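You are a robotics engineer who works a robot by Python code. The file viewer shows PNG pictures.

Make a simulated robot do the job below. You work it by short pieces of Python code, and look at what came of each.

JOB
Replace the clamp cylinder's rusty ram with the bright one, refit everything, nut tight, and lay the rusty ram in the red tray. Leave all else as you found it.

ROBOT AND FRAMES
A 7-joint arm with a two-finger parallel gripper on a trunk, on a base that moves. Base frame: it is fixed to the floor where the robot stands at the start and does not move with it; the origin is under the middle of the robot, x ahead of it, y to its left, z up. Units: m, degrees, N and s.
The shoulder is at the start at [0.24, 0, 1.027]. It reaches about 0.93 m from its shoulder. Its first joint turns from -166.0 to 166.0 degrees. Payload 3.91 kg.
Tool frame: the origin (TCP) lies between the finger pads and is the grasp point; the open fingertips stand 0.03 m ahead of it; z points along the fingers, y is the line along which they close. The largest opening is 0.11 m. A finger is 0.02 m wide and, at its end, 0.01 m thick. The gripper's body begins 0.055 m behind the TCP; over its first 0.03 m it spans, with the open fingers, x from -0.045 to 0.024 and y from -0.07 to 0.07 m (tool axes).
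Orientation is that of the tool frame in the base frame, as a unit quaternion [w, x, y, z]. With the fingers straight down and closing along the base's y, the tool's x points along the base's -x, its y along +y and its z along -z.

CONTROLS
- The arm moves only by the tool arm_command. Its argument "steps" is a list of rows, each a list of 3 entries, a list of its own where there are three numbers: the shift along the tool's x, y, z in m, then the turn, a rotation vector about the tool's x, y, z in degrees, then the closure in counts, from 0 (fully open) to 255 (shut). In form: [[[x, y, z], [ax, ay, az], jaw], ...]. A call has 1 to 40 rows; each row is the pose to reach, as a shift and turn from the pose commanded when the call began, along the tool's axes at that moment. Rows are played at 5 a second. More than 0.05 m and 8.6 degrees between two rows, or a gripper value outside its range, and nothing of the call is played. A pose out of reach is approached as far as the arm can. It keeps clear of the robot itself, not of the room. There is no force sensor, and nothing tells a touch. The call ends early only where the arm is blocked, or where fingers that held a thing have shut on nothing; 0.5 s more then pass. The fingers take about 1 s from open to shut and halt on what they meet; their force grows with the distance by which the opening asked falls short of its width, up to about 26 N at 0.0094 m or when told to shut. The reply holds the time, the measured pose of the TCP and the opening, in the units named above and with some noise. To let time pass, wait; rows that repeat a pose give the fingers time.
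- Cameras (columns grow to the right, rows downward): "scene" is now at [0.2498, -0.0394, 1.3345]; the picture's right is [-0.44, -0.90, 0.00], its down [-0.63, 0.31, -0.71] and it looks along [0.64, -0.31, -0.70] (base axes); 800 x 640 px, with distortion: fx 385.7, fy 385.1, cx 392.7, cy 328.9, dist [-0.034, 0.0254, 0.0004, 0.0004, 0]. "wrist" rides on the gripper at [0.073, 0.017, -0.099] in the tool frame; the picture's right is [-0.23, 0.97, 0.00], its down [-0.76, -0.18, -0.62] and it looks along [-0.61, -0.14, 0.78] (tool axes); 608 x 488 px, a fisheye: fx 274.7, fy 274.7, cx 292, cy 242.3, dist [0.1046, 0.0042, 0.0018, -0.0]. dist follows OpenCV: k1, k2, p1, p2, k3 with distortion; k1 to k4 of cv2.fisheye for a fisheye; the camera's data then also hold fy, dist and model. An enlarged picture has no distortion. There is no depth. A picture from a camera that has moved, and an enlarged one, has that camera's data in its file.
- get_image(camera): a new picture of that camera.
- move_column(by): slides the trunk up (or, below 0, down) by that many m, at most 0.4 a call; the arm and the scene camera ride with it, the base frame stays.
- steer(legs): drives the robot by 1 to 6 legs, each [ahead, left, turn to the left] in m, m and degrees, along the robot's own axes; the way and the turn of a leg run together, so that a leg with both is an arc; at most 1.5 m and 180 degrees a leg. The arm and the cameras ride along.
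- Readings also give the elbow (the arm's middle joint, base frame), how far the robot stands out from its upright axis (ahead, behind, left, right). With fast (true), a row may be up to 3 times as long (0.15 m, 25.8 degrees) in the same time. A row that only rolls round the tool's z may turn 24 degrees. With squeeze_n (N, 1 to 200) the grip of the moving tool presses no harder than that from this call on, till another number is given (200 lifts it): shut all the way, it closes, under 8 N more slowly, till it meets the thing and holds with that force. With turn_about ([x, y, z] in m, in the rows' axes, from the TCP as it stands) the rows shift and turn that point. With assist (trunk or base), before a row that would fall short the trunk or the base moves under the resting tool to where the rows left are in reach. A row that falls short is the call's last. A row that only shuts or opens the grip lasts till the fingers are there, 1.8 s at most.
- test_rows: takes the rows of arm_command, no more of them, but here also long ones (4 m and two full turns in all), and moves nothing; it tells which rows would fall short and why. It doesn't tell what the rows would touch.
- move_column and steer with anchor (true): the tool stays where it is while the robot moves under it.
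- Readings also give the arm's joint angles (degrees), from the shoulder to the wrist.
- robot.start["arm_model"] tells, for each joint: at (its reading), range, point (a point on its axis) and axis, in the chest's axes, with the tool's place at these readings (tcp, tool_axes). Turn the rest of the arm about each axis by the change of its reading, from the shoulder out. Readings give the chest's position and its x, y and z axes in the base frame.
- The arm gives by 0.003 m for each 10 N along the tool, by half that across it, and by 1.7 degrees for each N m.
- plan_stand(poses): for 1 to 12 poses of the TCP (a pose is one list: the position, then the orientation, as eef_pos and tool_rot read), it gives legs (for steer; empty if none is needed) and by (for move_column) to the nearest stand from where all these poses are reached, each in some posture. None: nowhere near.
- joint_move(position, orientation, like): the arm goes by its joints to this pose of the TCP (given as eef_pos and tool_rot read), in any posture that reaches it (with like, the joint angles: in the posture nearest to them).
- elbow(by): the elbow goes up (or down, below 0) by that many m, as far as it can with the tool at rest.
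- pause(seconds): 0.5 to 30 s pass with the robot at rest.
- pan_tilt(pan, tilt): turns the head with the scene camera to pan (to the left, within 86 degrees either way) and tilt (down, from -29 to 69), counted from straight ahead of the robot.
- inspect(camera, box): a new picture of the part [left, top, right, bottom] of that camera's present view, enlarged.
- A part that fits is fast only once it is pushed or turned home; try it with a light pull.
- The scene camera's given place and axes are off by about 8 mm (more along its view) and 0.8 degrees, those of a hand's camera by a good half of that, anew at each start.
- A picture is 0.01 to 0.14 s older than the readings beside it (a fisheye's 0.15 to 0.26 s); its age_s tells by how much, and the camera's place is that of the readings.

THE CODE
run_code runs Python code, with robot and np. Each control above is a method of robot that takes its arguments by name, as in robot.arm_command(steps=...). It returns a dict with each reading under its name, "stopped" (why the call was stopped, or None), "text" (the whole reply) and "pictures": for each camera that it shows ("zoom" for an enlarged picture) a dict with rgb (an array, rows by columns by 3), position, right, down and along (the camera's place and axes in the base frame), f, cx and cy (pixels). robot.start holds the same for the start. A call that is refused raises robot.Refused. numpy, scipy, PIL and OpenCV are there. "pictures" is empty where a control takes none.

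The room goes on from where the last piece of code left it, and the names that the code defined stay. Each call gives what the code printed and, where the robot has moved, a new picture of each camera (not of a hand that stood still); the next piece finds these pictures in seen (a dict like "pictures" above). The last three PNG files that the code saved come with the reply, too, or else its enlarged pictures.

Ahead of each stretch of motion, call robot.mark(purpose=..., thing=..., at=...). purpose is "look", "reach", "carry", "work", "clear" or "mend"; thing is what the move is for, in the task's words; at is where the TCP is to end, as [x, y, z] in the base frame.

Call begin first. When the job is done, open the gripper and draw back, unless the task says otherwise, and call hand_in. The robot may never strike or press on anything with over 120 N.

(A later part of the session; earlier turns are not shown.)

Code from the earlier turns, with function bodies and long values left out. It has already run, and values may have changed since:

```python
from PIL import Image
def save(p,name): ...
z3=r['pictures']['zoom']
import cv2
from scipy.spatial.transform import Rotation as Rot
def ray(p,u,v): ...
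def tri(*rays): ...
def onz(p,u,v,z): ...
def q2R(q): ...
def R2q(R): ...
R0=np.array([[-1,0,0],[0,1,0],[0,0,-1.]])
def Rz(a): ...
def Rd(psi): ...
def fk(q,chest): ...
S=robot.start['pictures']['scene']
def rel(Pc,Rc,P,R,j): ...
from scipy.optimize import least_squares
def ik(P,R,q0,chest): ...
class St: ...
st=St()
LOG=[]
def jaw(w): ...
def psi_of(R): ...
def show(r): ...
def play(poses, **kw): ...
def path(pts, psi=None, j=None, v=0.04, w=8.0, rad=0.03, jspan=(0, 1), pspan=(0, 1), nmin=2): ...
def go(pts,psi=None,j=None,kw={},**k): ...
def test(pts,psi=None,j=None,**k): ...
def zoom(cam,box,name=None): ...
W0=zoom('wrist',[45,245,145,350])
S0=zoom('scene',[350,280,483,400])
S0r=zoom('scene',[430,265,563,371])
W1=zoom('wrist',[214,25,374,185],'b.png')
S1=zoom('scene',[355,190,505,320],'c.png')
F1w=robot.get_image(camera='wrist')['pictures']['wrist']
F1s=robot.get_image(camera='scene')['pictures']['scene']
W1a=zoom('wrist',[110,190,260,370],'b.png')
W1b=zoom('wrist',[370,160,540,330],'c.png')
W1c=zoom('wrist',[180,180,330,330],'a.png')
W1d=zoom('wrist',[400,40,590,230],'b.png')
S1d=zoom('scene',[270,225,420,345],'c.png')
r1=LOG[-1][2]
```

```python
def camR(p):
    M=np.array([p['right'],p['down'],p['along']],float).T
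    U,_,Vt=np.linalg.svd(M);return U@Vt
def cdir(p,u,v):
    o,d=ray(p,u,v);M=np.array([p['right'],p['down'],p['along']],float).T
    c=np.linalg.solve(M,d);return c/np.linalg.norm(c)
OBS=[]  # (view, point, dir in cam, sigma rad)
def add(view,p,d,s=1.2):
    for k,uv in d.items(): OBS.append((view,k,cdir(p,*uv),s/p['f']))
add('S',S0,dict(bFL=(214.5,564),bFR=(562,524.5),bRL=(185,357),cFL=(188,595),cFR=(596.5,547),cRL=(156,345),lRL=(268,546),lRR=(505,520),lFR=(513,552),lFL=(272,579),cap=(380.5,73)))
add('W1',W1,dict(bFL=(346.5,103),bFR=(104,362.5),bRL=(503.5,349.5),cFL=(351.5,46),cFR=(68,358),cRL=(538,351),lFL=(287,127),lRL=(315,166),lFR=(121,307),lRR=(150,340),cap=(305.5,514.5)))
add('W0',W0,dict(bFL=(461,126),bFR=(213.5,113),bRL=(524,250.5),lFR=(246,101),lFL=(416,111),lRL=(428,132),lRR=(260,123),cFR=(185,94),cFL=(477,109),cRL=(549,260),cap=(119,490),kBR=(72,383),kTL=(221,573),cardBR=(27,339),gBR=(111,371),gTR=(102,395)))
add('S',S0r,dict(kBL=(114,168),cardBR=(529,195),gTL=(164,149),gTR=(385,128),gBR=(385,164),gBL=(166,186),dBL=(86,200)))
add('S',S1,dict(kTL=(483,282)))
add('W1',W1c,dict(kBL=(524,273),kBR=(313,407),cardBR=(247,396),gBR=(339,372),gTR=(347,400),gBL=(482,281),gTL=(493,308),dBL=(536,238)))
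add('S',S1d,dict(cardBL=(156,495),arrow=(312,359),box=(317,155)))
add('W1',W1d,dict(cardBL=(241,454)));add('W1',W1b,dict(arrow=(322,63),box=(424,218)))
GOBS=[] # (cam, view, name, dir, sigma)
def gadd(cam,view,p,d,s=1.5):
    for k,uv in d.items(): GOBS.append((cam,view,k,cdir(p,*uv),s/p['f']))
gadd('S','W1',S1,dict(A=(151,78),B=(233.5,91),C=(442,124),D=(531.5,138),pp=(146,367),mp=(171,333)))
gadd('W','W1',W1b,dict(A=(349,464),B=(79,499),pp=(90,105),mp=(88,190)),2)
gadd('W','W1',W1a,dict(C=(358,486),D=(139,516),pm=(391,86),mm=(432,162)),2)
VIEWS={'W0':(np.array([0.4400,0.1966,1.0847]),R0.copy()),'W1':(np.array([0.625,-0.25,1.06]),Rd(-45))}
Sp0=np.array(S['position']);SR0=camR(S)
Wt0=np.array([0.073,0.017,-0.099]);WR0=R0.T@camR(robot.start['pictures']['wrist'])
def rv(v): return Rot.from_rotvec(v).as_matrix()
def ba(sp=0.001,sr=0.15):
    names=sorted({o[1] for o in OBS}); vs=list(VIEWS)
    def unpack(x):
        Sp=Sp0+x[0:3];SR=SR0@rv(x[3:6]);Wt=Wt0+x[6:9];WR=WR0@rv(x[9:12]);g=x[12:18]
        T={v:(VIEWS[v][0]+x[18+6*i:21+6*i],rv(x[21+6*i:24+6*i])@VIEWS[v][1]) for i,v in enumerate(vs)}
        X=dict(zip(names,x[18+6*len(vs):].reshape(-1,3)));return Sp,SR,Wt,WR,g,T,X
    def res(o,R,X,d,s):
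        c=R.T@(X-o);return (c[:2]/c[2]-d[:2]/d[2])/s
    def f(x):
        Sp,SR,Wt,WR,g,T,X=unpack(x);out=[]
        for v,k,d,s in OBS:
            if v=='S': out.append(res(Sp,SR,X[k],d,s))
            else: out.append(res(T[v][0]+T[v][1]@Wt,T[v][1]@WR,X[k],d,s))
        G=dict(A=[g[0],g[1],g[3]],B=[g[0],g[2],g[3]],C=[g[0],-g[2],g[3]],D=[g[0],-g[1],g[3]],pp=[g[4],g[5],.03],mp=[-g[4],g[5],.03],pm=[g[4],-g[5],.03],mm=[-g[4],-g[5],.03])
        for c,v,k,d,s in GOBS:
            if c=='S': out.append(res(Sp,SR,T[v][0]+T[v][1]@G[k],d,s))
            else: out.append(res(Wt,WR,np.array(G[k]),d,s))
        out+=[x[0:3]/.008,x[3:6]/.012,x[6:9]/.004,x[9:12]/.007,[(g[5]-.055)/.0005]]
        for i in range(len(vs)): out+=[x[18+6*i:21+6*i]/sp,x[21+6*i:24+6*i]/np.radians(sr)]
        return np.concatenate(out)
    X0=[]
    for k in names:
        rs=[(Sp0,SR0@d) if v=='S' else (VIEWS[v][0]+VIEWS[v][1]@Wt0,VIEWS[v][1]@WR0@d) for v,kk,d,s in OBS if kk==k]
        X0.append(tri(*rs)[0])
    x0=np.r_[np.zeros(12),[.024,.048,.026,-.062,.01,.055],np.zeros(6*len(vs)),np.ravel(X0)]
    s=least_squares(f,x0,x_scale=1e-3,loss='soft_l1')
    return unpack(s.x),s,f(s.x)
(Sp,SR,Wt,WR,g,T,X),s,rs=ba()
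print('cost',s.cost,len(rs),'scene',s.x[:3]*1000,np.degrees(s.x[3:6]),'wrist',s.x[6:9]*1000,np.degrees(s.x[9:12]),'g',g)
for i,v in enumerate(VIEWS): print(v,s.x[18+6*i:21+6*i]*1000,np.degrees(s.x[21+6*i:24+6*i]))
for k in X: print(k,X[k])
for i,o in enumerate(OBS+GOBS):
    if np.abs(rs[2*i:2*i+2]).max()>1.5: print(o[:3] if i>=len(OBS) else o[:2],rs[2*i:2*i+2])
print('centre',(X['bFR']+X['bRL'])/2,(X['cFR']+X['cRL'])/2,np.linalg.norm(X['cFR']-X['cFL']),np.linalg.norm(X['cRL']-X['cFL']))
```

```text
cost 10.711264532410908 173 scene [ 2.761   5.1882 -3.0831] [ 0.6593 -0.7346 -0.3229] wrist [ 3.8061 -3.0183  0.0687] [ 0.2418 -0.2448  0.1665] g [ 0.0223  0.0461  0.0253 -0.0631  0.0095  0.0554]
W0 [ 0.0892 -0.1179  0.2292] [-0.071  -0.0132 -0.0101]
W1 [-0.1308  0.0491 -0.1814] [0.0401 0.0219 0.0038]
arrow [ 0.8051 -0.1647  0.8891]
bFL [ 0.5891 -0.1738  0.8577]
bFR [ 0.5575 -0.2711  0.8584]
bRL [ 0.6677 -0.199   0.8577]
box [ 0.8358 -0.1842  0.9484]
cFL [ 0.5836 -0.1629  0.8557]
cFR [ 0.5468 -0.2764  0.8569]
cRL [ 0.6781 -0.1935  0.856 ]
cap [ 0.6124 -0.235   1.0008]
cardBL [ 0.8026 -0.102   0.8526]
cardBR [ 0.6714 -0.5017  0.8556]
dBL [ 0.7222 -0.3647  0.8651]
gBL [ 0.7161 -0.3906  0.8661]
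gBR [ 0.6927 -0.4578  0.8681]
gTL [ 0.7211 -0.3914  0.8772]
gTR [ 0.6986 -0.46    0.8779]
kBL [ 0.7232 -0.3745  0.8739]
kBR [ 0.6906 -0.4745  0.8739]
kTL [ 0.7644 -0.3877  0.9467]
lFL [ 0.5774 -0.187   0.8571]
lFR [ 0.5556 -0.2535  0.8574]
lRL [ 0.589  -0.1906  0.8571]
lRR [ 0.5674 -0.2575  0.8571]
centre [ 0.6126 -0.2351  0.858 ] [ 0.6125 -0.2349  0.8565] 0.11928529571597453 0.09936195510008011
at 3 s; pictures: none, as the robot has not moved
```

```python
def pose(p,cam=None,TP=None):
    cam=cam or p['cam']
    if cam=='scene':
        Rn=camR(p);D=Rn@SR0.T
        return np.array(p['position'])+D@(Sp-Sp0),D@SR
    P,R=TP if TP is not None else (p['cmdP'],p['cmdR'])
    return P+R@Wt,R@WR
def cray(p,u,v,**k):
    o,R=pose(p,**k);return o,R@cdir(p,u,v)
def cz(p,u,v,z,**k):
    o,d=cray(p,u,v,**k);return o+d*(z-o[2])/d[2]
def proj(p,Xs,**k):
    o,R=pose(p,**k);c=(np.atleast_2d(Xs)-o)@R
    return np.c_[p['cx']+p['f']*c[:,0]/c[:,2],p['cy']+p['f']*c[:,1]/c[:,2]]
def circ(c,r,z,n=90):
    a=np.linspace(0,2*np.pi,n,endpoint=False);return np.c_[c[0]+r*np.cos(a),c[1]+r*np.sin(a),np.full(n,z)]
def overlay(p,sets,name,**k):
    im=p['rgb'].copy()
    for Xs in sets:
        for u,v in proj(p,Xs,**k):
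            if abs(u)<5000 and abs(v)<5000: cv2.circle(im,(int(u*16),int(v*16)),14,(0,255,0),-1,cv2.LINE_AA,4)
    Image.fromarray(im).save(name)
def radius(p,u,v,c,**k):
    # signed distance of a silhouette ray from the vertical axis through c, and height there
    o,d=cray(p,u,v,**k);h=d[:2]/np.linalg.norm(d[:2]);w=np.array(c[:2])-o[:2]
    return round(float(h[0]*w[1]-h[1]*w[0]),4),round(float(o[2]+d[2]*(w@h)/np.linalg.norm(d[:2])),4)
def zfront(p,u,v,c,r,back=False,**k):
    o,d=cray(p,u,v,**k);n=np.linalg.norm(d[:2]);h=d[:2]/n;w=np.array(c[:2])-o[:2]
    e=h[0]*w[1]-h[1]*w[0];t=w@h+(1 if back else -1)*np.sqrt(max(r*r-e*e,0));return round(float(o[2]+d[2]*t/n),4)
C=np.array([0.6125,-0.235])
for n,a,b in [('cap',(326,100),(434.5,100)),('rod',(341.5,185),(412,185)),('nut',(272,240),(478,240)),('body',(267,310),(477,310))]:
    print(n,radius(S0,*a,C),radius(S0,*b,C))
print('cap bottom',zfront(S0,379,165,C,.013),'nut top',zfront(S0,375,280,C,.0255),'nut bottom',zfront(S0,373,354,C,.027),'body top',zfront(S0,372,366,C,.029),'body bottom',zfront(S0,367,513,C,.029))
print('ram top',cz(S0r,440,141,0.849+0.125),'piston top',cz(S0r,371,435,0.849+0.016))
overlay(S0,[circ(C,.013,.999),circ(C,.013,.982),circ(C,.027,.953),circ(C,.027,.927),circ(C,.029,.857)],'a.png')
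overlay(W1,[circ(C,.013,.999),circ(C,.013,.982),circ(C,.027,.953),circ(C,.027,.927),circ(C,.029,.857)],'b.png')
```

```text
cap (-0.0139, 0.991) (0.0142, 0.9924)
rod (-0.0094, 0.9614) (0.0096, 0.9624)
nut (-0.0282, 0.9415) (0.0285, 0.9447)
body (-0.0298, 0.9141) (0.03, 0.9176)
cap bottom 0.9803 nut top 0.9508 nut bottom 0.9239 body top 0.9213 body bottom 0.8578
ram top [ 0.5938 -0.3791  0.974 ] piston top [ 0.5967 -0.3833  0.865 ]
at 3 s; pictures: a.png, b.png
```

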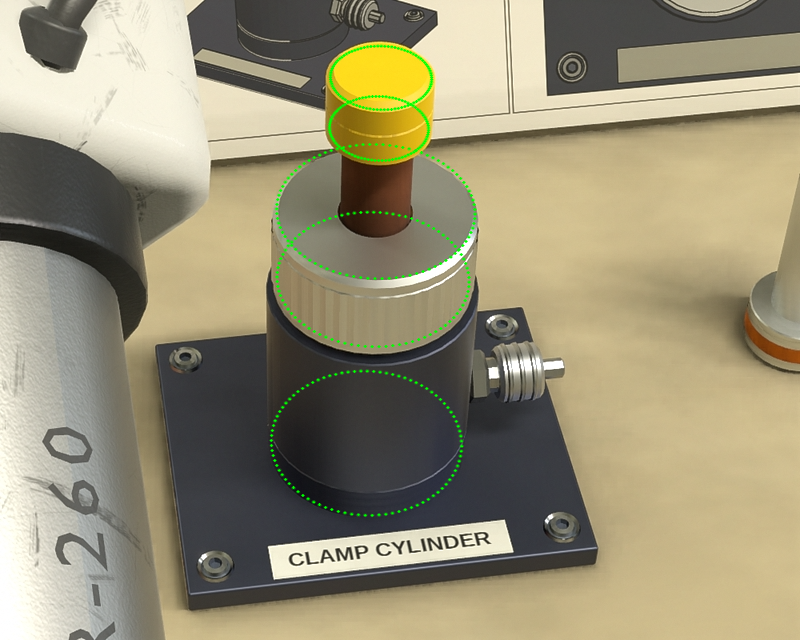

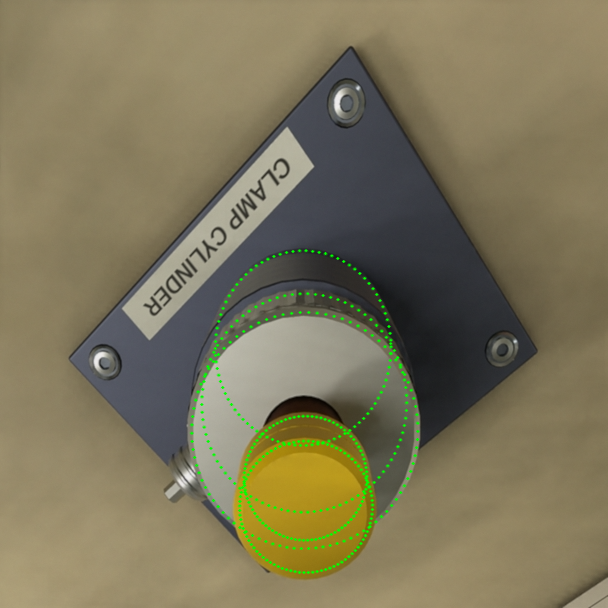

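```python
F1s['cam']='scene'
tf=np.array([np.cos(np.radians(-18)),np.sin(np.radians(-18))]);tl=np.array([-tf[1],tf[0]])
def T2(f,l,z): return np.r_[C+f*tf+l*tl,z]
def toT(P): return np.array([(P[:2]-C)@tf,(P[:2]-C)@tl,P[2]])
for n,uv,z in [('tableFL',(180,478),.849),('tableFR',(650,418),.849),('tray FL',(212,436),.879),('tray FR',(312,420),.879),('tray RR',(302,327),.879),('tray RL',(221,339),.879)]:
    print(n,toT(cz(F1s,*uv,z)))
robot.mark(purpose='reach',thing='yellow cap of the ram',at=[*C,1.014])
r=go([[*C,1.04],[*C,1.014]],j=jaw(0.05),v=0.025,rad=0.02)
W2=zoom('wrist',[214,75,394,300],'a.png')
S2=zoom('scene',[350,225,483,331],'b.png')
p=robot.get_image(camera='wrist')['pictures']['wrist'];print(st.R.T@(p['position']-st.P))
overlay(W2,[circ(C,.014,.999),circ(C,.014,.981),circ(C,.027,.952),np.array([X[k] for k in X])],'a.png')
```

```text
tableFL [-0.1484  0.3269  0.849 ]
tableFR [-0.1462 -0.3303  0.849 ]
tray FL [-0.1101  0.2842  0.879 ]
tray FR [-0.1025  0.1529  0.879 ]
tray RR [0.0851 0.173  0.879 ]
tray RL [0.0744 0.3058 0.879 ]
t 4.7 stop None pos [ 0.6127 -0.235   1.0139] err mm [ 0.2  0.  -0.1] roterr [ 0.12 -0.3   0.08] w 0.0506 q [89.6, 105.6, -72.0, 108.3, -69.1, 101.1, -111.7] chest [0.1403, -0.0002, 1.0277]
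[ 0.075   0.0173 -0.0961]
at 5 s; pictures: scene, wrist, b.png, a.png
```

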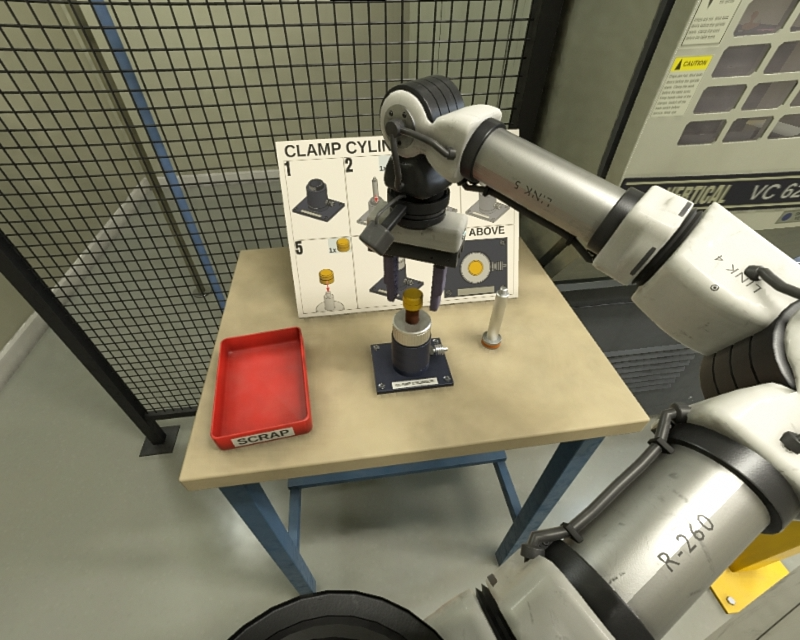

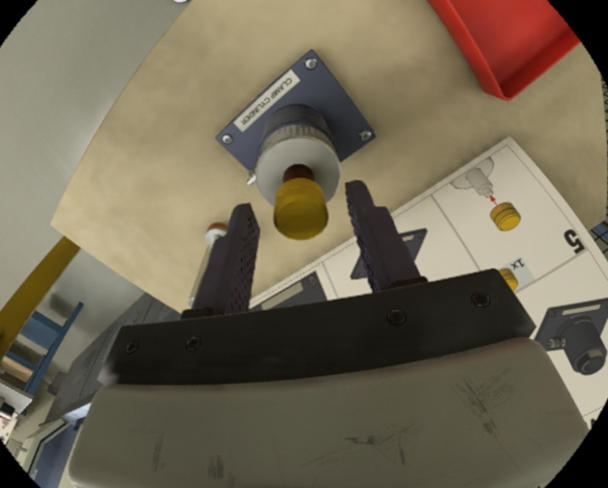

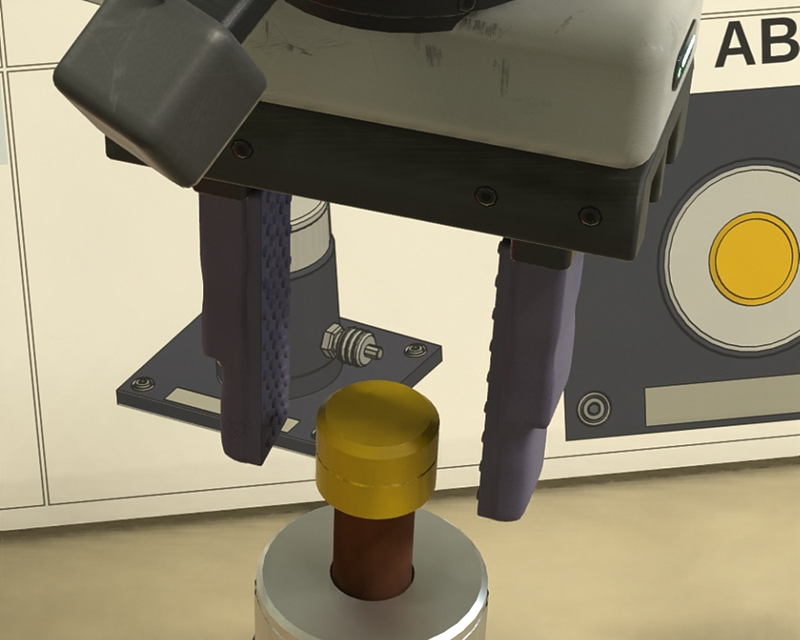

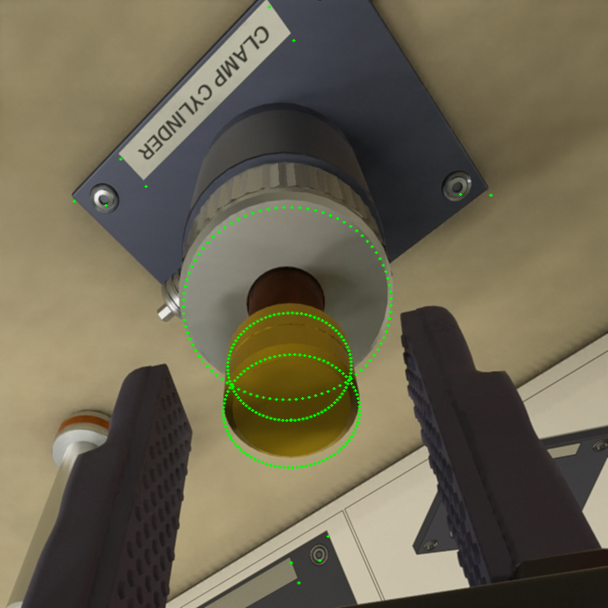

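```python
import time
cp=np.array([X[k] for k in 'arrow box cardBL cardBR dBL gBL gBR gTL gTR kBL kBR kTL'.split()])
cc=cp.mean(0);cn=np.linalg.svd(cp-cc)[2][2];print(cn,((cp-cc)@cn*1000).round(1))
def gray(p): return cv2.cvtColor(p['rgb'],cv2.COLOR_RGB2GRAY).astype(np.float32)
def Kof(p): return np.array([[p['f'],0,p['cx']],[0,p['f'],p['cy']],[0,0,1.]])
FE={}  # name -> dict(ref picture, view, uv, X, n)
def addfe(tag,p,view,TP,mask,pc,pn,N,md=25):
    G=gray(p);pts=cv2.goodFeaturesToTrack(cv2.GaussianBlur(G,(0,0),1.5),N,0.02,md,mask=mask,blockSize=11)[:,0]
    for i,(u,v) in enumerate(pts):
        o,d=cray(p,u,v,TP=TP);Xp=o+d*((pc-o)@pn)/(d@pn)
        FE[f'{tag}{i}']=dict(p=p,G=G,view=view,TP=TP,uv=(float(u),float(v)),X=Xp,n=pn)
def pm(p,*polys):
    m=np.zeros(p['rgb'].shape[:2],np.uint8)
    for q in polys: cv2.fillPoly(m,[np.array(q,np.int32)],255)
    return m
up=np.array([0,0,1.])
addfe('p',W1,'W1',T['W1'],pm(W1,[(110,310),(287,118),(325,166),(150,350)]),np.array([0,0,.8572]),up,14,20)
for k,uv in dict(bFL=(346.5,103),bFR=(104,362.5),bRL=(503.5,349.5)).items(): FE[k]=dict(p=W1,G=gray(W1),view='W1',TP=T['W1'],uv=uv,X=X[k],n=up)
addfe('l',S1d,'S',None,pm(S1d,[(120,20),(490,20),(490,240),(700,240),(680,420),(170,480)]),cc,cn,22,35)
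addfe('r',S0r,'S',None,pm(S0r,[(25,20),(500,20),(500,90),(370,120),(350,200),(25,225)]),cc,cn,12,30)
addfe('t',S1,'S',None,pm(S1,[(420,195),(540,190),(520,330),(420,330)],[(680,190),(780,180),(780,440),(680,440)]),cc,cn,10,30)
def fishproj(c):
    c=np.atleast_2d(c);r=np.hypot(c[:,0],c[:,1]);th=np.arctan2(r,c[:,2]);td=th*(1+.1046*th**2+.0042*th**4+.0018*th**6)
    return np.c_[292+274.7*td*c[:,0]/r,242.3+274.7*td*c[:,1]/r]
def match(p,TP,h=17,sr=22,thr=0.8):
    G=gray(p);o,R=pose(p,TP=TP);K=Kof(p);out={}
    for k,f in FE.items():
        c=R.T@(f['X']-o)
        if c[2]<=0.02: continue
        u,v=(K@c/c[2])[:2];ui,vi=int(round(u)),int(round(v));m=h+sr
        if not(m<=ui<G.shape[1]-m and m<=vi<G.shape[0]-m): continue
        o2,R2=pose(f['p'],TP=f['TP']);n=f['n']
        H=Kof(f['p'])@R2.T@(np.eye(3)+np.outer(o-o2,n)/((f['X']-o)@n))@R@np.linalg.inv(K)@np.array([[1,0,u-h],[0,1,v-h],[0,0,1]])
        t=cv2.warpPerspective(cv2.GaussianBlur(f['G'],(0,0),0.8),H,(2*h+1,2*h+1),flags=cv2.INTER_LINEAR|cv2.WARP_INVERSE_MAP,borderMode=cv2.BORDER_REPLICATE)
        M=cv2.matchTemplate(G[vi-m:vi+m+1,ui-m:ui+m+1],t,cv2.TM_CCOEFF_NORMED);_,mx,_,(a,b)=cv2.minMaxLoc(M)
        if mx<thr or a in(0,2*sr) or b in(0,2*sr): continue
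        da=(M[b,a-1]-M[b,a+1])/(2*(M[b,a-1]-2*mx+M[b,a+1]));db=(M[b-1,a]-M[b+1,a])/(2*(M[b-1,a]-2*mx+M[b+1,a]))
        out[k]=(ui+a+da-sr,vi+b+db-sr)
    return out
LOC={}
def locate(name,TP=None,verbose=True):
    TP=TP or (st.P.copy(),st.R.copy());o,R=TP[0]+TP[1]@Wt,TP[1]@WR;obs=[];given=None
    for tags in ('pb','l','rt'):
        c=(np.array([f['X'] for k,f in FE.items() if k[0] in tags])-o)@R
        uv=fishproj(c);ok=(c[:,2]>0.35*np.linalg.norm(c,axis=1))&(uv[:,0]>5)&(uv[:,0]<603)&(uv[:,1]>5)&((uv[:,1]<320)|(uv[:,0]<100)|(uv[:,0]>530))&(uv[:,1]<480)
        if ok.sum()<2: continue
        a=uv[ok].min(0)-16;b=uv[ok].max(0)+16;m=(a+b)/2;hw=max((b-a).max()/2,65)
        p=zoom('wrist',[max(m[0]-hw,0),max(m[1]-hw,0),min(m[0]+hw,608),min(m[1]+hw,488)]);given=p
        for k,q in match(p,TP).items(): obs.append((k,cdir(p,*q),0.7/p['f']))
    def f(x,obs):
        P=TP[0]+x[:3];Rt=rv(x[3:])@TP[1];o=P+Rt@Wt;R=Rt@WR
        c=(np.array([FE[k]['X'] for k,_,_ in obs])-o)@R;d=np.array([d for _,d,_ in obs]);s=np.array([s for _,_,s in obs])
        return np.r_[((c[:,:2]/c[:,2:]-d[:,:2]/d[:,2:])/s[:,None]).ravel(),x[:3]/.003,x[3:]/.01]
    s=least_squares(f,np.zeros(6),args=(obs,),loss='cauchy',f_scale=2,x_scale=1e-3)
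    e=np.linalg.norm(f(s.x,obs)[:-6].reshape(-1,2),axis=1);obs2=[o for o,ei in zip(obs,e) if ei<4]
    s=least_squares(f,s.x,args=(obs2,),loss='soft_l1',x_scale=1e-3);e=f(s.x,obs2)[:-6]
    sd=np.sqrt(np.diag(np.linalg.inv(s.jac.T@s.jac)))
    res=(TP[0]+s.x[:3],rv(s.x[3:])@TP[1])
    Rg=camR(given)@WR0.T;Pg=given['position']-Rg@Wt0
    LOC[name]=dict(cmd=(st.P.copy(),st.R.copy()),obs=obs2,T=res,given=(Pg,Rg))
    if verbose: print(name,'n',len(obs2),'/',len(obs),{t:sum(o[0][0]==t for o in obs2) for t in 'pblrt'},'rms',e.std().round(2),'dP mm',((res[0]-st.P)*1000).round(2),'dR',Rot.from_matrix(res[1]@st.R.T).as_rotvec(degrees=True).round(2),'sd',(sd[:3]*1000).round(2),'| given',((Pg-st.P)*1000).round(1),Rot.from_matrix(Rg@st.R.T).as_rotvec(degrees=True).round(2))
    return res
t=time.time();T2_=locate('W2');print(time.time()-t)
overlay(W2,[circ(C,.014,.999),circ(C,.014,.981),circ(C,.027,.952),np.array([f['X'] for f in FE.values()])],'a.png',TP=T2_)
def gpts(TP,w): 
    G=[[g[0],g[1],g[3]],[g[0],g[2],g[3]],[g[0],-g[2],g[3]],[g[0],-g[1],g[3]]]+[[a*g[4],b*(w/2+.0004),.03] for a in(1,-1) for b in (1,-1)]
    return TP[0]+np.array(G)@TP[1].T
overlay(S2,[gpts(T2_,.0506)],'b.png');print(proj(S2,gpts(T2_,.0506)),proj(S2,gpts((st.P,st.R),.0506)))
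```

```text
[ 0.8173 -0.2751 -0.5063] [ 0.3  0.7 -0.5  0.7 -0.2  1.3 -0.2 -0.   0.2 -1.2 -0.3 -0.8]
W2 n 39 / 39 {'p': 12, 'b': 3, 'l': 19, 'r': 5, 't': 0} rms 0.83 dP mm [ 1.12 -1.57  2.22] dR [ 0.16 -0.2  -0.05] sd [0.4  0.14 0.37] | given [-0.9  2.  -3. ] [ 0.19 -0.18  0.02]
2.25223445892334
[[145.544  122.5024]
 [242.3435 141.183 ]
 [486.5553 188.3114]
 [590.9078 208.4496]
 [261.6337 458.6067]
 [475.3962 507.2489]
 [288.1031 410.2342]
 [497.3862 456.6062]] [[139.9108 137.1625]
 [236.5673 155.5439]
 [480.502  201.9336]
 [584.7726 221.763 ]
 [258.1651 471.2274]
 [471.8176 519.2691]
 [284.6315 422.6078]
 [493.8111 468.3767]]
at 5 s; pictures: a.png, b.png
```

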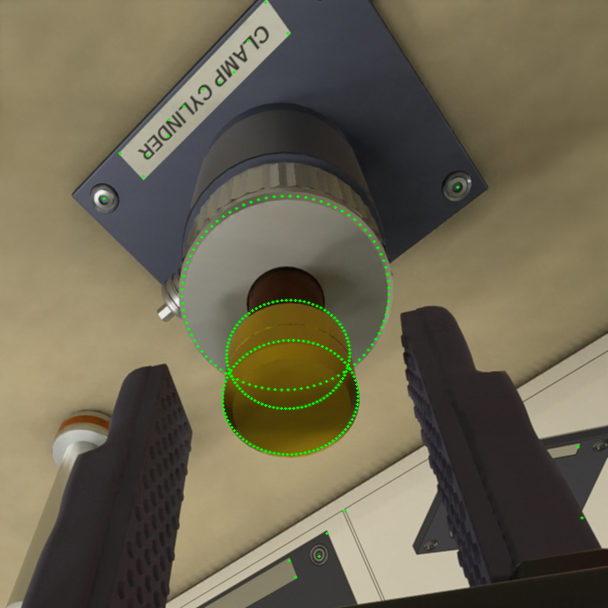

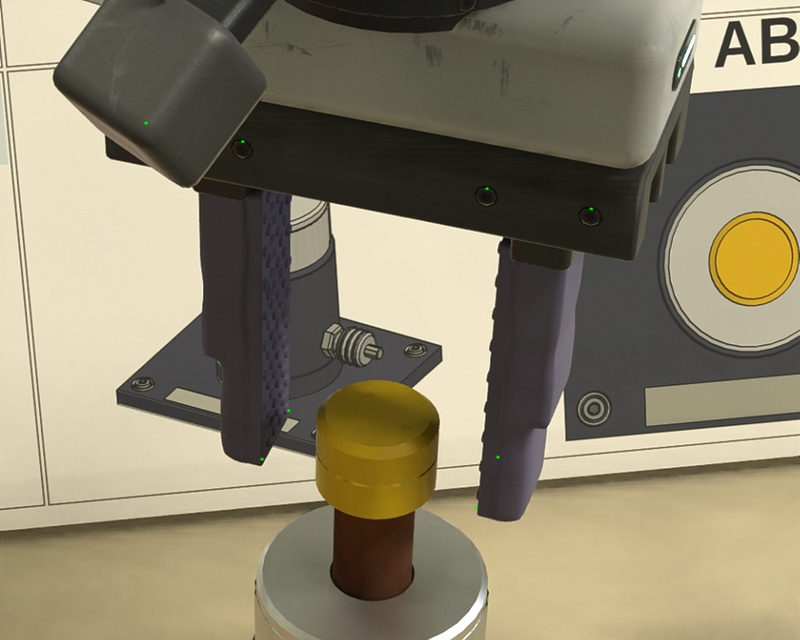

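```python
def givenT(p):
    Rg=camR(p)@WR0.T;return (p['position']-Rg@Wt0,Rg)
for v,ps in (('W0',[W0,z3]),('W1',[W1a,W1b,W1c,W1d])):
    obs={}
    for p in ps:
        p['cam']='wrist'
        for k,q in match(p,T[v],sr=6).items(): obs.setdefault(k,(k,cdir(p,*q),0.7/p['f']))
    LOC[v]=dict(cmd=VIEWS[v],obs=list(obs.values()),T=T[v],given=givenT(ps[0]));print(v,len(obs),(LOC[v]['given'][0]-VIEWS[v][0])*1000)
gadd('S','W2',S2,dict(B=(242,148.5),C=(485.5,196),D=(590,216)),1)
def ba2(src='cmd',sp=0.001,sr=0.15,apply=False,verbose=True):
    global Sp,SR,Wt,WR,g,X,T
    ob=[o for o in OBS]
    have={(o[0],o[1]) for o in ob}
    for v,L in LOC.items():
        for k,d,s in L['obs']:
            if (v,k) not in have: ob.append((v,k,d,s));have.add((v,k))
    for k in {o[1] for o in ob}:
        if k in FE and (FE[k]['view'],k) not in have: f=FE[k];ob.append((f['view'],k,cdir(f['p'],*f['uv']),0.7/f['p']['f']))
    names=sorted({o[1] for o in ob});vs=list(LOC);nv=len(vs)
    vi=np.array([nv if o[0]=='S' else vs.index(o[0]) for o in ob]);pi=np.array([names.index(o[1]) for o in ob])
    D=np.array([o[2][:2]/o[2][2] for o in ob]);Sg=np.array([o[3] for o in ob])[:,None]
    Pn=np.array([LOC[v][src][0] for v in vs]);Rn=np.array([LOC[v][src][1] for v in vs])
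    def unpack(x):
        y=x[18:18+6*nv].reshape(-1,6)
        return Sp0+x[0:3],SR0@rv(x[3:6]),Wt0+x[6:9],WR0@rv(x[9:12]),x[12:18],Pn+y[:,:3],rv(y[:,3:])@Rn,x[18+6*nv:].reshape(-1,3),y
    def f(x):
        Sp,SR,Wt,WR,g,P,R,Xs,y=unpack(x)
        O=np.vstack([P+R@Wt,Sp]);RR=np.concatenate([R@WR,SR[None]])
        c=np.einsum('ni,nij->nj',Xs[pi]-O[vi],RR[vi]);out=[((c[:,:2]/c[:,2:]-D)/Sg).ravel()]
        G=dict(A=[g[0],g[1],g[3]],B=[g[0],g[2],g[3]],C=[g[0],-g[2],g[3]],D=[g[0],-g[1],g[3]],pp=[g[4],g[5],.03],mp=[-g[4],g[5],.03],pm=[g[4],-g[5],.03],mm=[-g[4],-g[5],.03])
        for cm,v,k,d,s in GOBS:
            i=vs.index(v);c=SR.T@(P[i]+R[i]@G[k]-Sp) if cm=='S' else WR.T@(np.array(G[k])-Wt)
            out.append((c[:2]/c[2]-d[:2]/d[2])/s)
        out+=[x[0:3]/.008,x[3:6]/.012,x[6:9]/.004,x[9:12]/.007,[(g[5]-.055)/.0005],(y[:,:3]/sp).ravel(),(y[:,3:]/np.radians(sr)).ravel()]
        return np.concatenate(out)
    x0=np.r_[Sp-Sp0,Rot.from_matrix(SR0.T@SR).as_rotvec(),Wt-Wt0,Rot.from_matrix(WR0.T@WR).as_rotvec(),g,np.ravel([np.r_[LOC[v]['T'][0]-Pn[i],Rot.from_matrix(LOC[v]['T'][1]@Rn[i].T).as_rotvec()] for i,v in enumerate(vs)]),np.ravel([X[k] if k in X else FE[k]['X'] for k in names])]
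    s=least_squares(f,x0,x_scale=1e-3,loss='soft_l1',max_nfev=60)
    a=unpack(s.x);Xn=dict(zip(names,a[7]))
    if verbose:
        print(src,'cost',round(s.cost,1),len(s.fun),'scene',s.x[:3]*1000,np.degrees(s.x[3:6]),'wrist',s.x[6:9]*1000,np.degrees(s.x[9:12]),'g',a[4])
        for i,v in enumerate(vs): print('  ',v,(a[8][i,:3]*1000).round(2),np.degrees(a[8][i,3:]).round(2))
        print('   cap',Xn['cap'],'centre',(Xn['bFR']+Xn['bRL'])/2,np.linalg.norm(Xn['cFR']-Xn['cFL']).round(4),np.linalg.norm(Xn['cRL']-Xn['cFL']).round(4),[Xn[k][2].round(4) for k in('bFL','bFR','bRL')])
    if apply:
        Sp,SR,Wt,WR,g=a[:5];X=Xn
        for i,v in enumerate(vs): LOC[v]['T']=(a[5][i],a[6][i])
        for k,fe in FE.items():
            if fe['view']!='S': fe['TP']=LOC[fe['view']]['T']
            o,d=cray(fe['p'],*fe['uv'],TP=fe['TP']);fe['X']=o+d*((Xn.get(k,fe['X'])-o)@d)
for src in('cmd','given'):
    for sp,sr in((.0002,.03),(.002,.2)): ba2(src,sp,sr)
```

```text
W0 18 [-0.6  1.  -1.4]
W1 27 [-0.8847  2.069  -3.5296]
cmd cost 48.3 439 scene [ 4.2521  5.6069 -1.3893] [ 0.3293 -0.6371 -0.3156] wrist [ 3.4286 -3.0583 -0.0334] [ 0.3792 -0.2596  0.1822] g [ 0.0222  0.046   0.0252 -0.0631  0.0094  0.0553]
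   W2 [ 0.32 -0.96  0.41] [-0.01 -0.24 -0.04]
   W0 [-0.02  0.01  0.02] [ 0.  0. -0.]
   W1 [-0.23  0.4  -1.04] [0.01 0.14 0.05]
   cap [ 0.6123 -0.2349  0.9994] centre [ 0.612  -0.2347  0.8564] 0.1196 0.0995 [np.float64(0.8564), np.float64(0.8568), np.float64(0.856)]
cmd cost 23.2 439 scene [ 4.3571  5.8506 -3.2275] [ 0.4989 -0.6336 -0.3447] wrist [ 3.7656 -3.193   0.346 ] [ 0.2191 -0.1782  0.1714] g [ 0.0226  0.0459  0.0252 -0.063   0.0094  0.0553]
   W2 [ 0.27 -0.71  0.68] [ 0.01 -0.26 -0.07]
   W0 [-0.19 -0.36  0.37] [-0.01  0.07 -0.02]
   W1 [-0.32  0.79 -0.9 ] [0.01 0.15 0.04]
   cap [ 0.6121 -0.2344  1.0001] centre [ 0.6122 -0.2345  0.8572] 0.1192 0.0992 [np.float64(0.8571), np.float64(0.8575), np.float64(0.8569)]
given cost 47.9 439 scene [ 4.4494  6.0417 -4.0389] [ 0.2204 -0.7327 -0.3424] wrist [ 2.911  -3.2439  0.0048] [ 0.5613 -0.2079  0.1586] g [ 0.022   0.0459  0.0252 -0.063   0.0094  0.0552]
   W2 [ 0.29 -1.07  0.76] [-0.23 -0.07 -0.01]
   W0 [-0.02  0.02 -0.02] [0.01 0.   0.01]
   W1 [-0.21  0.36 -0.31] [0.06 0.13 0.  ]
   cap [ 0.6115 -0.2328  0.9968] centre [ 0.6109 -0.2325  0.8541] 0.1193 0.0993 [np.float64(0.8542), np.float64(0.8546), np.float64(0.8537)]
given cost 23.4 439 scene [ 4.0629  6.7917 -6.0628] [ 0.448  -0.7072 -0.3376] wrist [ 3.5292 -3.2324  0.3928] [ 0.29   -0.1812  0.161 ] g [ 0.0225  0.0458  0.0251 -0.063   0.0094  0.0552]
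   W2 [ 0.34 -0.78  0.91] [-0.16 -0.11 -0.05]
   W0 [-0.35 -0.22 -0.32] [0.05 0.05 0.01]
   W1 [-0.22  0.64 -0.21] [ 0.18  0.13 -0.02]
   cap [ 0.6113 -0.2324  0.9974] centre [ 0.6113 -0.2324  0.8547] 0.1191 0.0991 [np.float64(0.8547), np.float64(0.855), np.float64(0.8544)]
at 5 s; pictures: none, as the robot has not moved
```

```python
ba2('cmd',.001,.2,apply=True)
C=np.array([0.6122,-0.2346])
robot.mark(purpose='work',thing='yellow cap of the ram',at=[*C,1.044])
r=play([(st.P,st.R,255)])
Wcap=zoom('wrist',[234,130,364,260],'a.png');Tcap=locate('cap grip')
r=go([st.P+[0,0,0.03]],v=0.01)
zoom('scene',[350,240,483,346],'b.png');zoom('wrist',[234,130,364,260],'c.png');
```

```text
cmd cost 24.0 439 scene [ 4.158   6.0913 -3.105 ] [ 0.51   -0.6201 -0.3353] wrist [ 3.817  -3.1635  0.2886] [ 0.2104 -0.1872  0.1798] g [ 0.0226  0.0459  0.0252 -0.063   0.0094  0.0553]
   W2 [ 0.32 -0.74  0.65] [ 0.   -0.27 -0.07]
   W0 [-0.11 -0.07  0.17] [-0.03  0.07 -0.03]
   W1 [-0.27  0.74 -0.88] [0.01 0.15 0.04]
   cap [ 0.6122 -0.2345  1.0001] centre [ 0.6123 -0.2346  0.8571] 0.1193 0.0993 [np.float64(0.8569), np.float64(0.8574), np.float64(0.8568)]
t 5.8 stop None pos [ 0.6125 -0.2349  1.0152] err mm [0.  0.1 1.2] roterr [-0.41 -0.08 -0.03] w 0.0272 q [89.4, 105.9, -72.1, 108.2, -69.2, 101.3, -111.6] chest [0.1403, -0.0002, 1.0277]
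cap grip n 39 / 39 {'p': 12, 'b': 3, 'l': 19, 'r': 5, 't': 0} rms 0.32 dP mm [ 0.62 -0.54  0.54] dR [-0.31  0.06 -0.05] sd [0.27 0.13 0.29] | given [-1.9  2.9 -2.5] [-0.2   0.04  0.  ]
t 7.3 stop None pos [ 0.6118 -0.2344  1.0425] err mm [-0.7  0.6 -1.5] roterr [-0.41 -0.08 -0.03] w 0.0272 q [88.9, 108.0, -69.6, 105.5, -66.9, 103.8, -112.3] chest [0.1403, -0.0002, 1.0277]
at 7 s; pictures: scene, wrist, a.png, b.png, c.png
```

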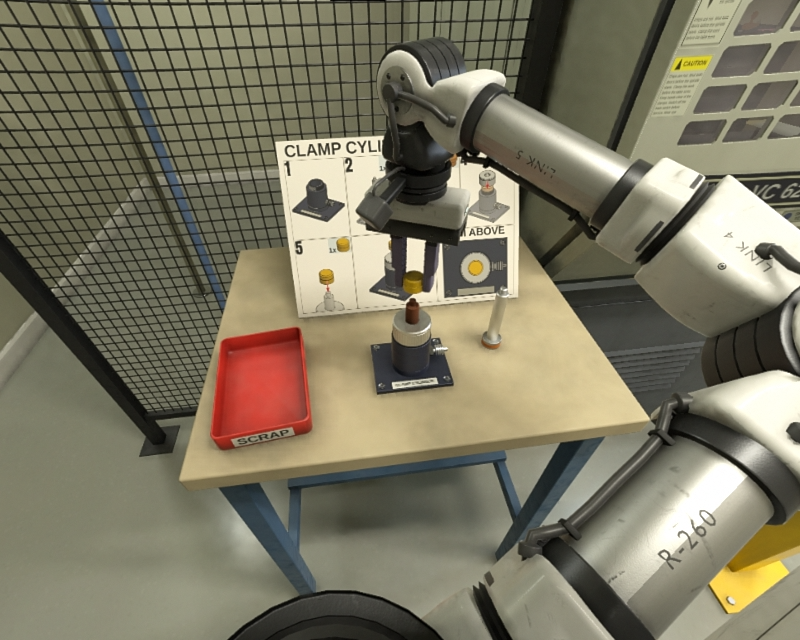

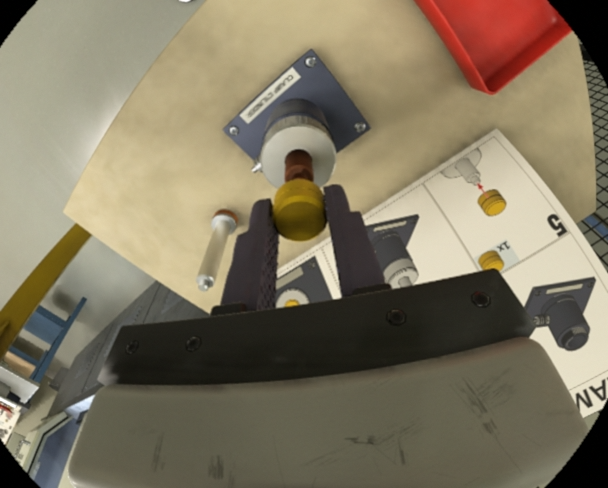

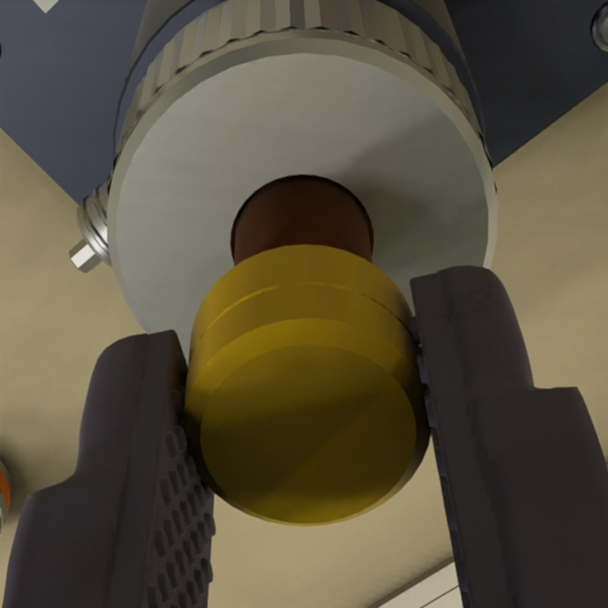

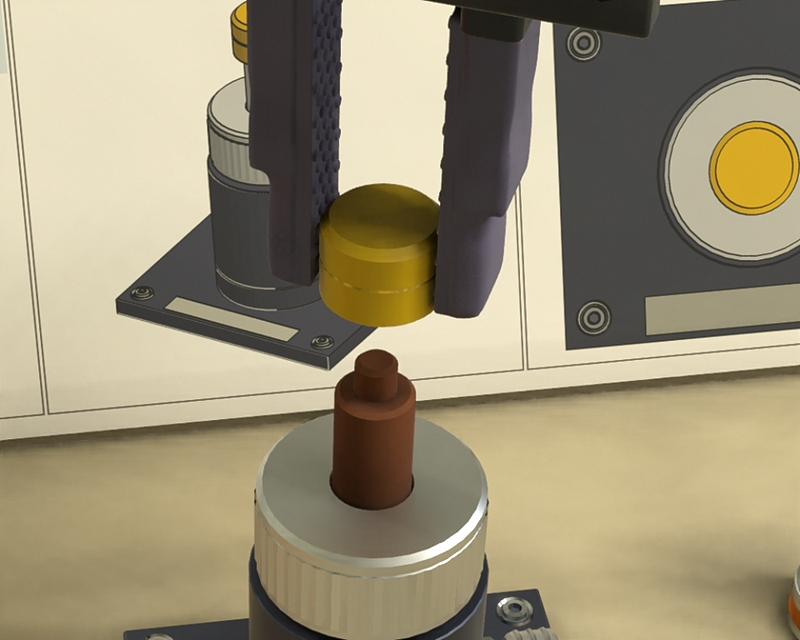

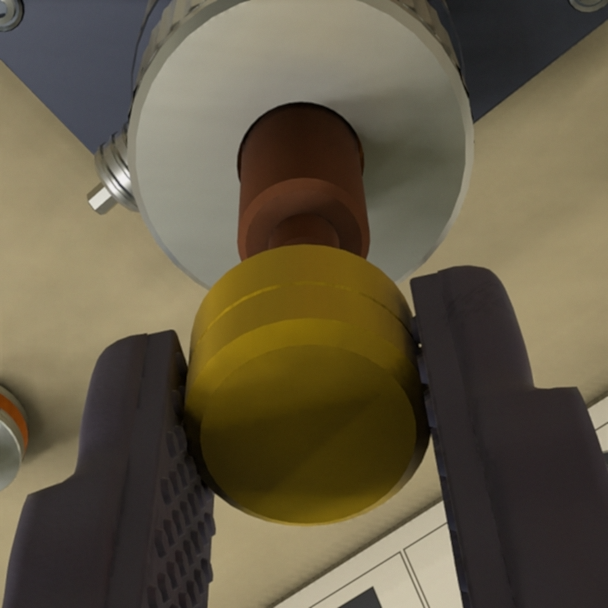

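```python
T3=locate('W3')
W3r=zoom('wrist',[168,198,270,300],'a.png')
S3=zoom('scene',[350,215,483,321],'b.png')
S3b=zoom('scene',[350,240,483,346])
W3t=zoom('wrist',[20,160,130,270],'c.png')
print('pin',radius(S3b,355,375,C),radius(S3b,398,375,C),'pin top',radius(S3b,376.5,361,C),'shoulder',zfront(S3b,375,414,C,.0078),'rod',radius(S3b,334,440,C),radius(S3b,414,440,C))
```

```text
W3 n 39 / 39 {'p': 12, 'b': 3, 'l': 19, 'r': 5, 't': 0} rms 0.33 dP mm [ 0.28 -0.68 -1.15] dR [-0.3   0.01 -0.04] sd [0.36 0.17 0.31] | given [-0.3  1.2 -2. ] [-0.23  0.08  0.05]
pin (-0.005, 0.9843) (0.0049, 0.9848) pin top (-0.0002, 0.9887) shoulder 0.9793 rod (-0.0095, 0.964) (0.0095, 0.9651)
at 7 s; pictures: a.png, b.png, c.png
```

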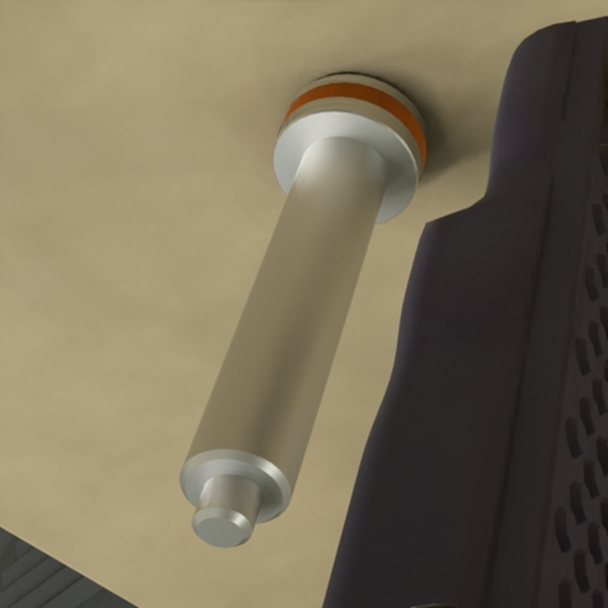

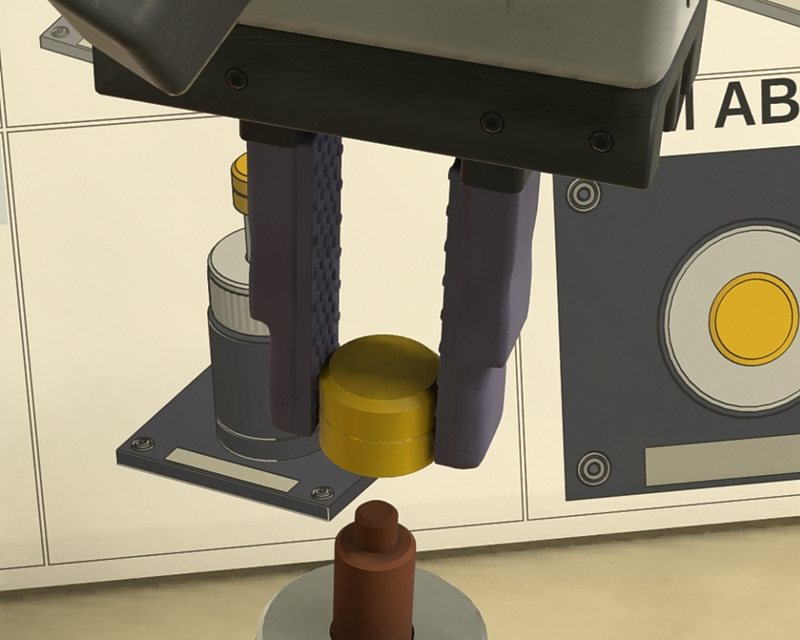

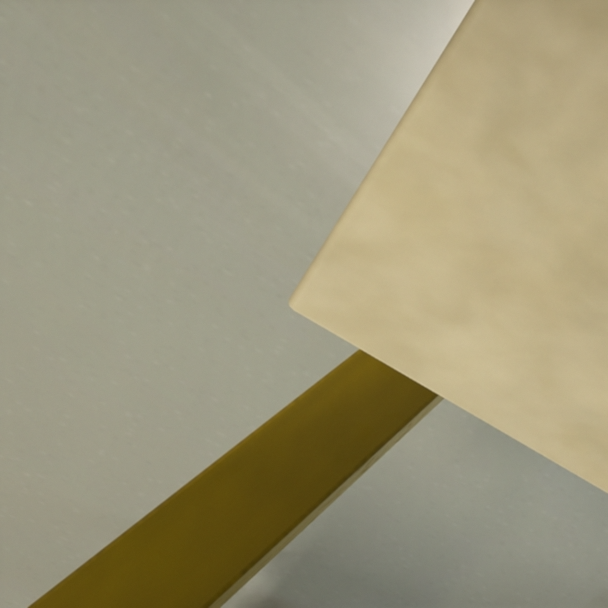

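```python
gadd('S','W3',S3,dict(B=(236,78),C=(491.5,122),D=(601,141)),1)
print(proj(S3,gpts(T3,.0272))[1:4])
Bt,e=tri(cray(S0r,440.5,141),cray(W3r,220,531,TP=T3));print('bright top',Bt,e)
Bp,e=tri(cray(S0r,370.5,436),cray(W3r,346,169,TP=T3));print('piston top',Bp,e)
print('piston r',radius(S0r,307,455,Bt),radius(S0r,425,470,Bt),'bottom',zfront(S0r,360,509,Bt,.016),zfront(W3r,372,76,Bt,.016,TP=T3))
print('plate bottom',radius(S0,190,610,X['cFL']),radius(S0,596,563,X['cFR']),X['cFL'],X['cFR'])
print(LOG[-1][2]['text'])
for z in (0.958,1.03):
    rows=[rel(st.P,st.R,[*C,z],Rd(p),0) for p in (-45,-80,-120,-160,-200,-240,-280,-320)]
    print(robot.test_rows(steps=rows)['text'])
    rows=[rel(st.P,st.R,[*C,z],Rd(p),0) for p in (-45,-20,0,10)]
    print(robot.test_rows(steps=rows)['text'])
```

```text
[[238.6863  82.6829]
 [493.1567 126.8504]
 [602.1305 145.7646]]
bright top [ 0.5966 -0.3818  0.97  ] [np.float64(5.477703161897051e-05), np.float64(5.477703161872202e-05)]
piston top [ 0.5969 -0.3835  0.8628] [np.float64(1.07769363084398e-05), np.float64(1.0776936308505383e-05)]
piston r (-0.015, 0.8512) (0.0178, 0.8567) bottom 0.8503 0.8506
plate bottom (0.0003, 0.8481) (0.0006, 0.849) [ 0.5832 -0.1625  0.855 ] [ 0.5465 -0.276   0.856 ]
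clock: 7.3
eef_pos: [0.6118, -0.2344, 1.0425]
tool_rot: [0.002, 0.383, 0.924, -0.003]
width: 0.0272
joint angles: [88.9, 108.0, -69.6, 105.5, -66.9, 103.8, -112.3]
elbow: [0.2798, -0.3395, 1.1479]
joints allow a turn about the tool's z of: [30.0, -60.0]
trunk travel left (down, up): [-0.542, 0.14]
robot x, y, heading: [0.0005, -0.0012, -0.0]
stands out: [0.668, 0.34, 0.34, 0.41]
chest position: [0.1403, -0.0002, 1.0277]
chest axes: [[1.0, 0.0, 0.0], [0.0, 1.0, 0.0], [0.0, 0.0, 1.0]]
head pan, tilt: [-26.3, 44.7]
would fall short: row 6, 7, 8 (row 6: joint 6, 7 at its end (1 is at the shoulder); short by 0.001 m and 100.0 degrees; another posture of the arm reaches the last pose; with assist the robot looks for a place from which the rows are in reach)
every row is in reach
would fall short: row 6, 7, 8 (row 6: joint 6, 7 at its end (1 is at the shoulder); short by 0.001 m and 100.0 degrees; another posture of the arm reaches the last pose; with assist the robot looks for a place from which the rows are in reach)
every row is in reach
at 7 s; pictures: scene, wrist
```

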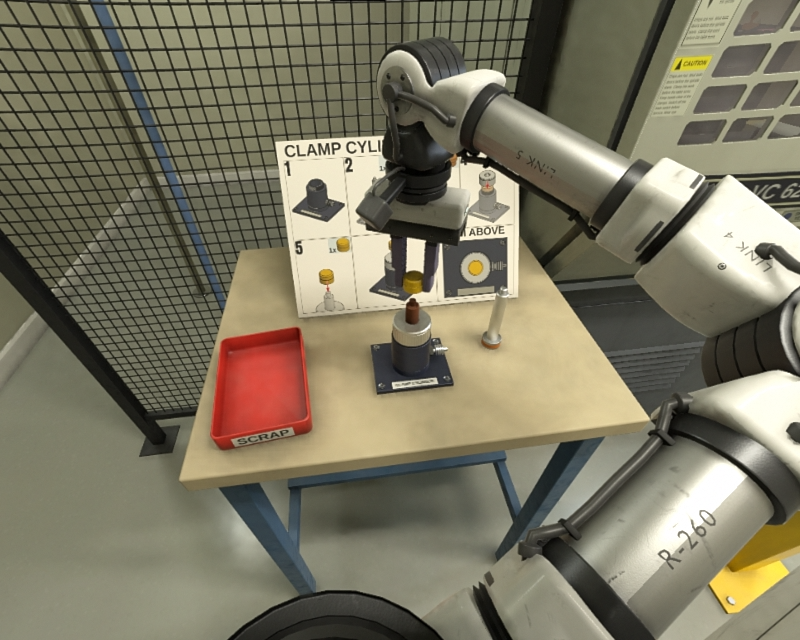

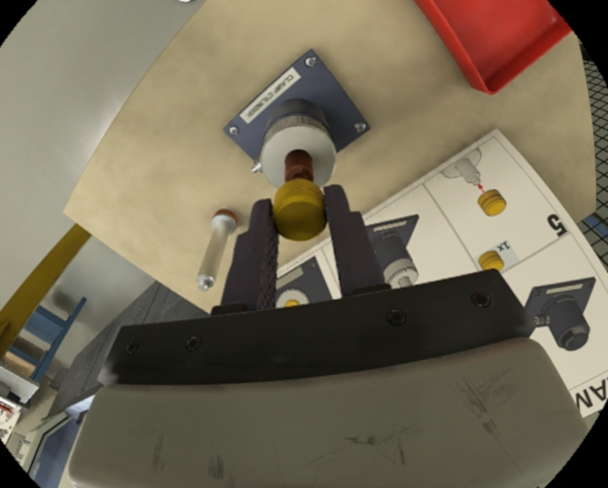

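```python
ZT=0.849
Pcap=T2(-0.10,0.085,0.883)
robot.mark(purpose='carry',thing='yellow cap of the ram',at=list(Pcap))
r=go([T2(-0.05,0.042,1.035),Pcap+[0,0,0.07],Pcap],v=0.03,rad=0.05)
def sbox(P,w=133):
    u,v=proj(F1s,np.array(P))[0];return [u-w/2,v-w*.4,u+w/2,v+w*.4]
Sx=zoom('scene',sbox(Pcap-[0,0,.01]),'a.png');Wx=zoom('wrist',[234,130,364,260],'b.png')
Tx=locate('cap down')
```

```text
t 9.9 stop None pos [ 0.5428 -0.1215  0.8827] err mm [-0.6  1.4 -0.3] roterr [ 0.15  0.06 -0.18] w 0.0272 q [91.6, 100.0, -82.8, 136.6, -77.9, 87.5, -89.5] chest [0.1399, -0.0008, 1.0278]
cap down n 1 / 2 {'p': 1, 'b': 0, 'l': 0, 'r': 0, 't': 0} rms 0.0 dP mm [-0.89  0.17 -0.74] dR [ 0.03  0.03 -0.03] sd [1.43 2.1  2.05] | given [-1.8  3.2 -3.4] [0.22 0.07 0.03]
at 10 s; pictures: scene, wrist, a.png, b.png
```

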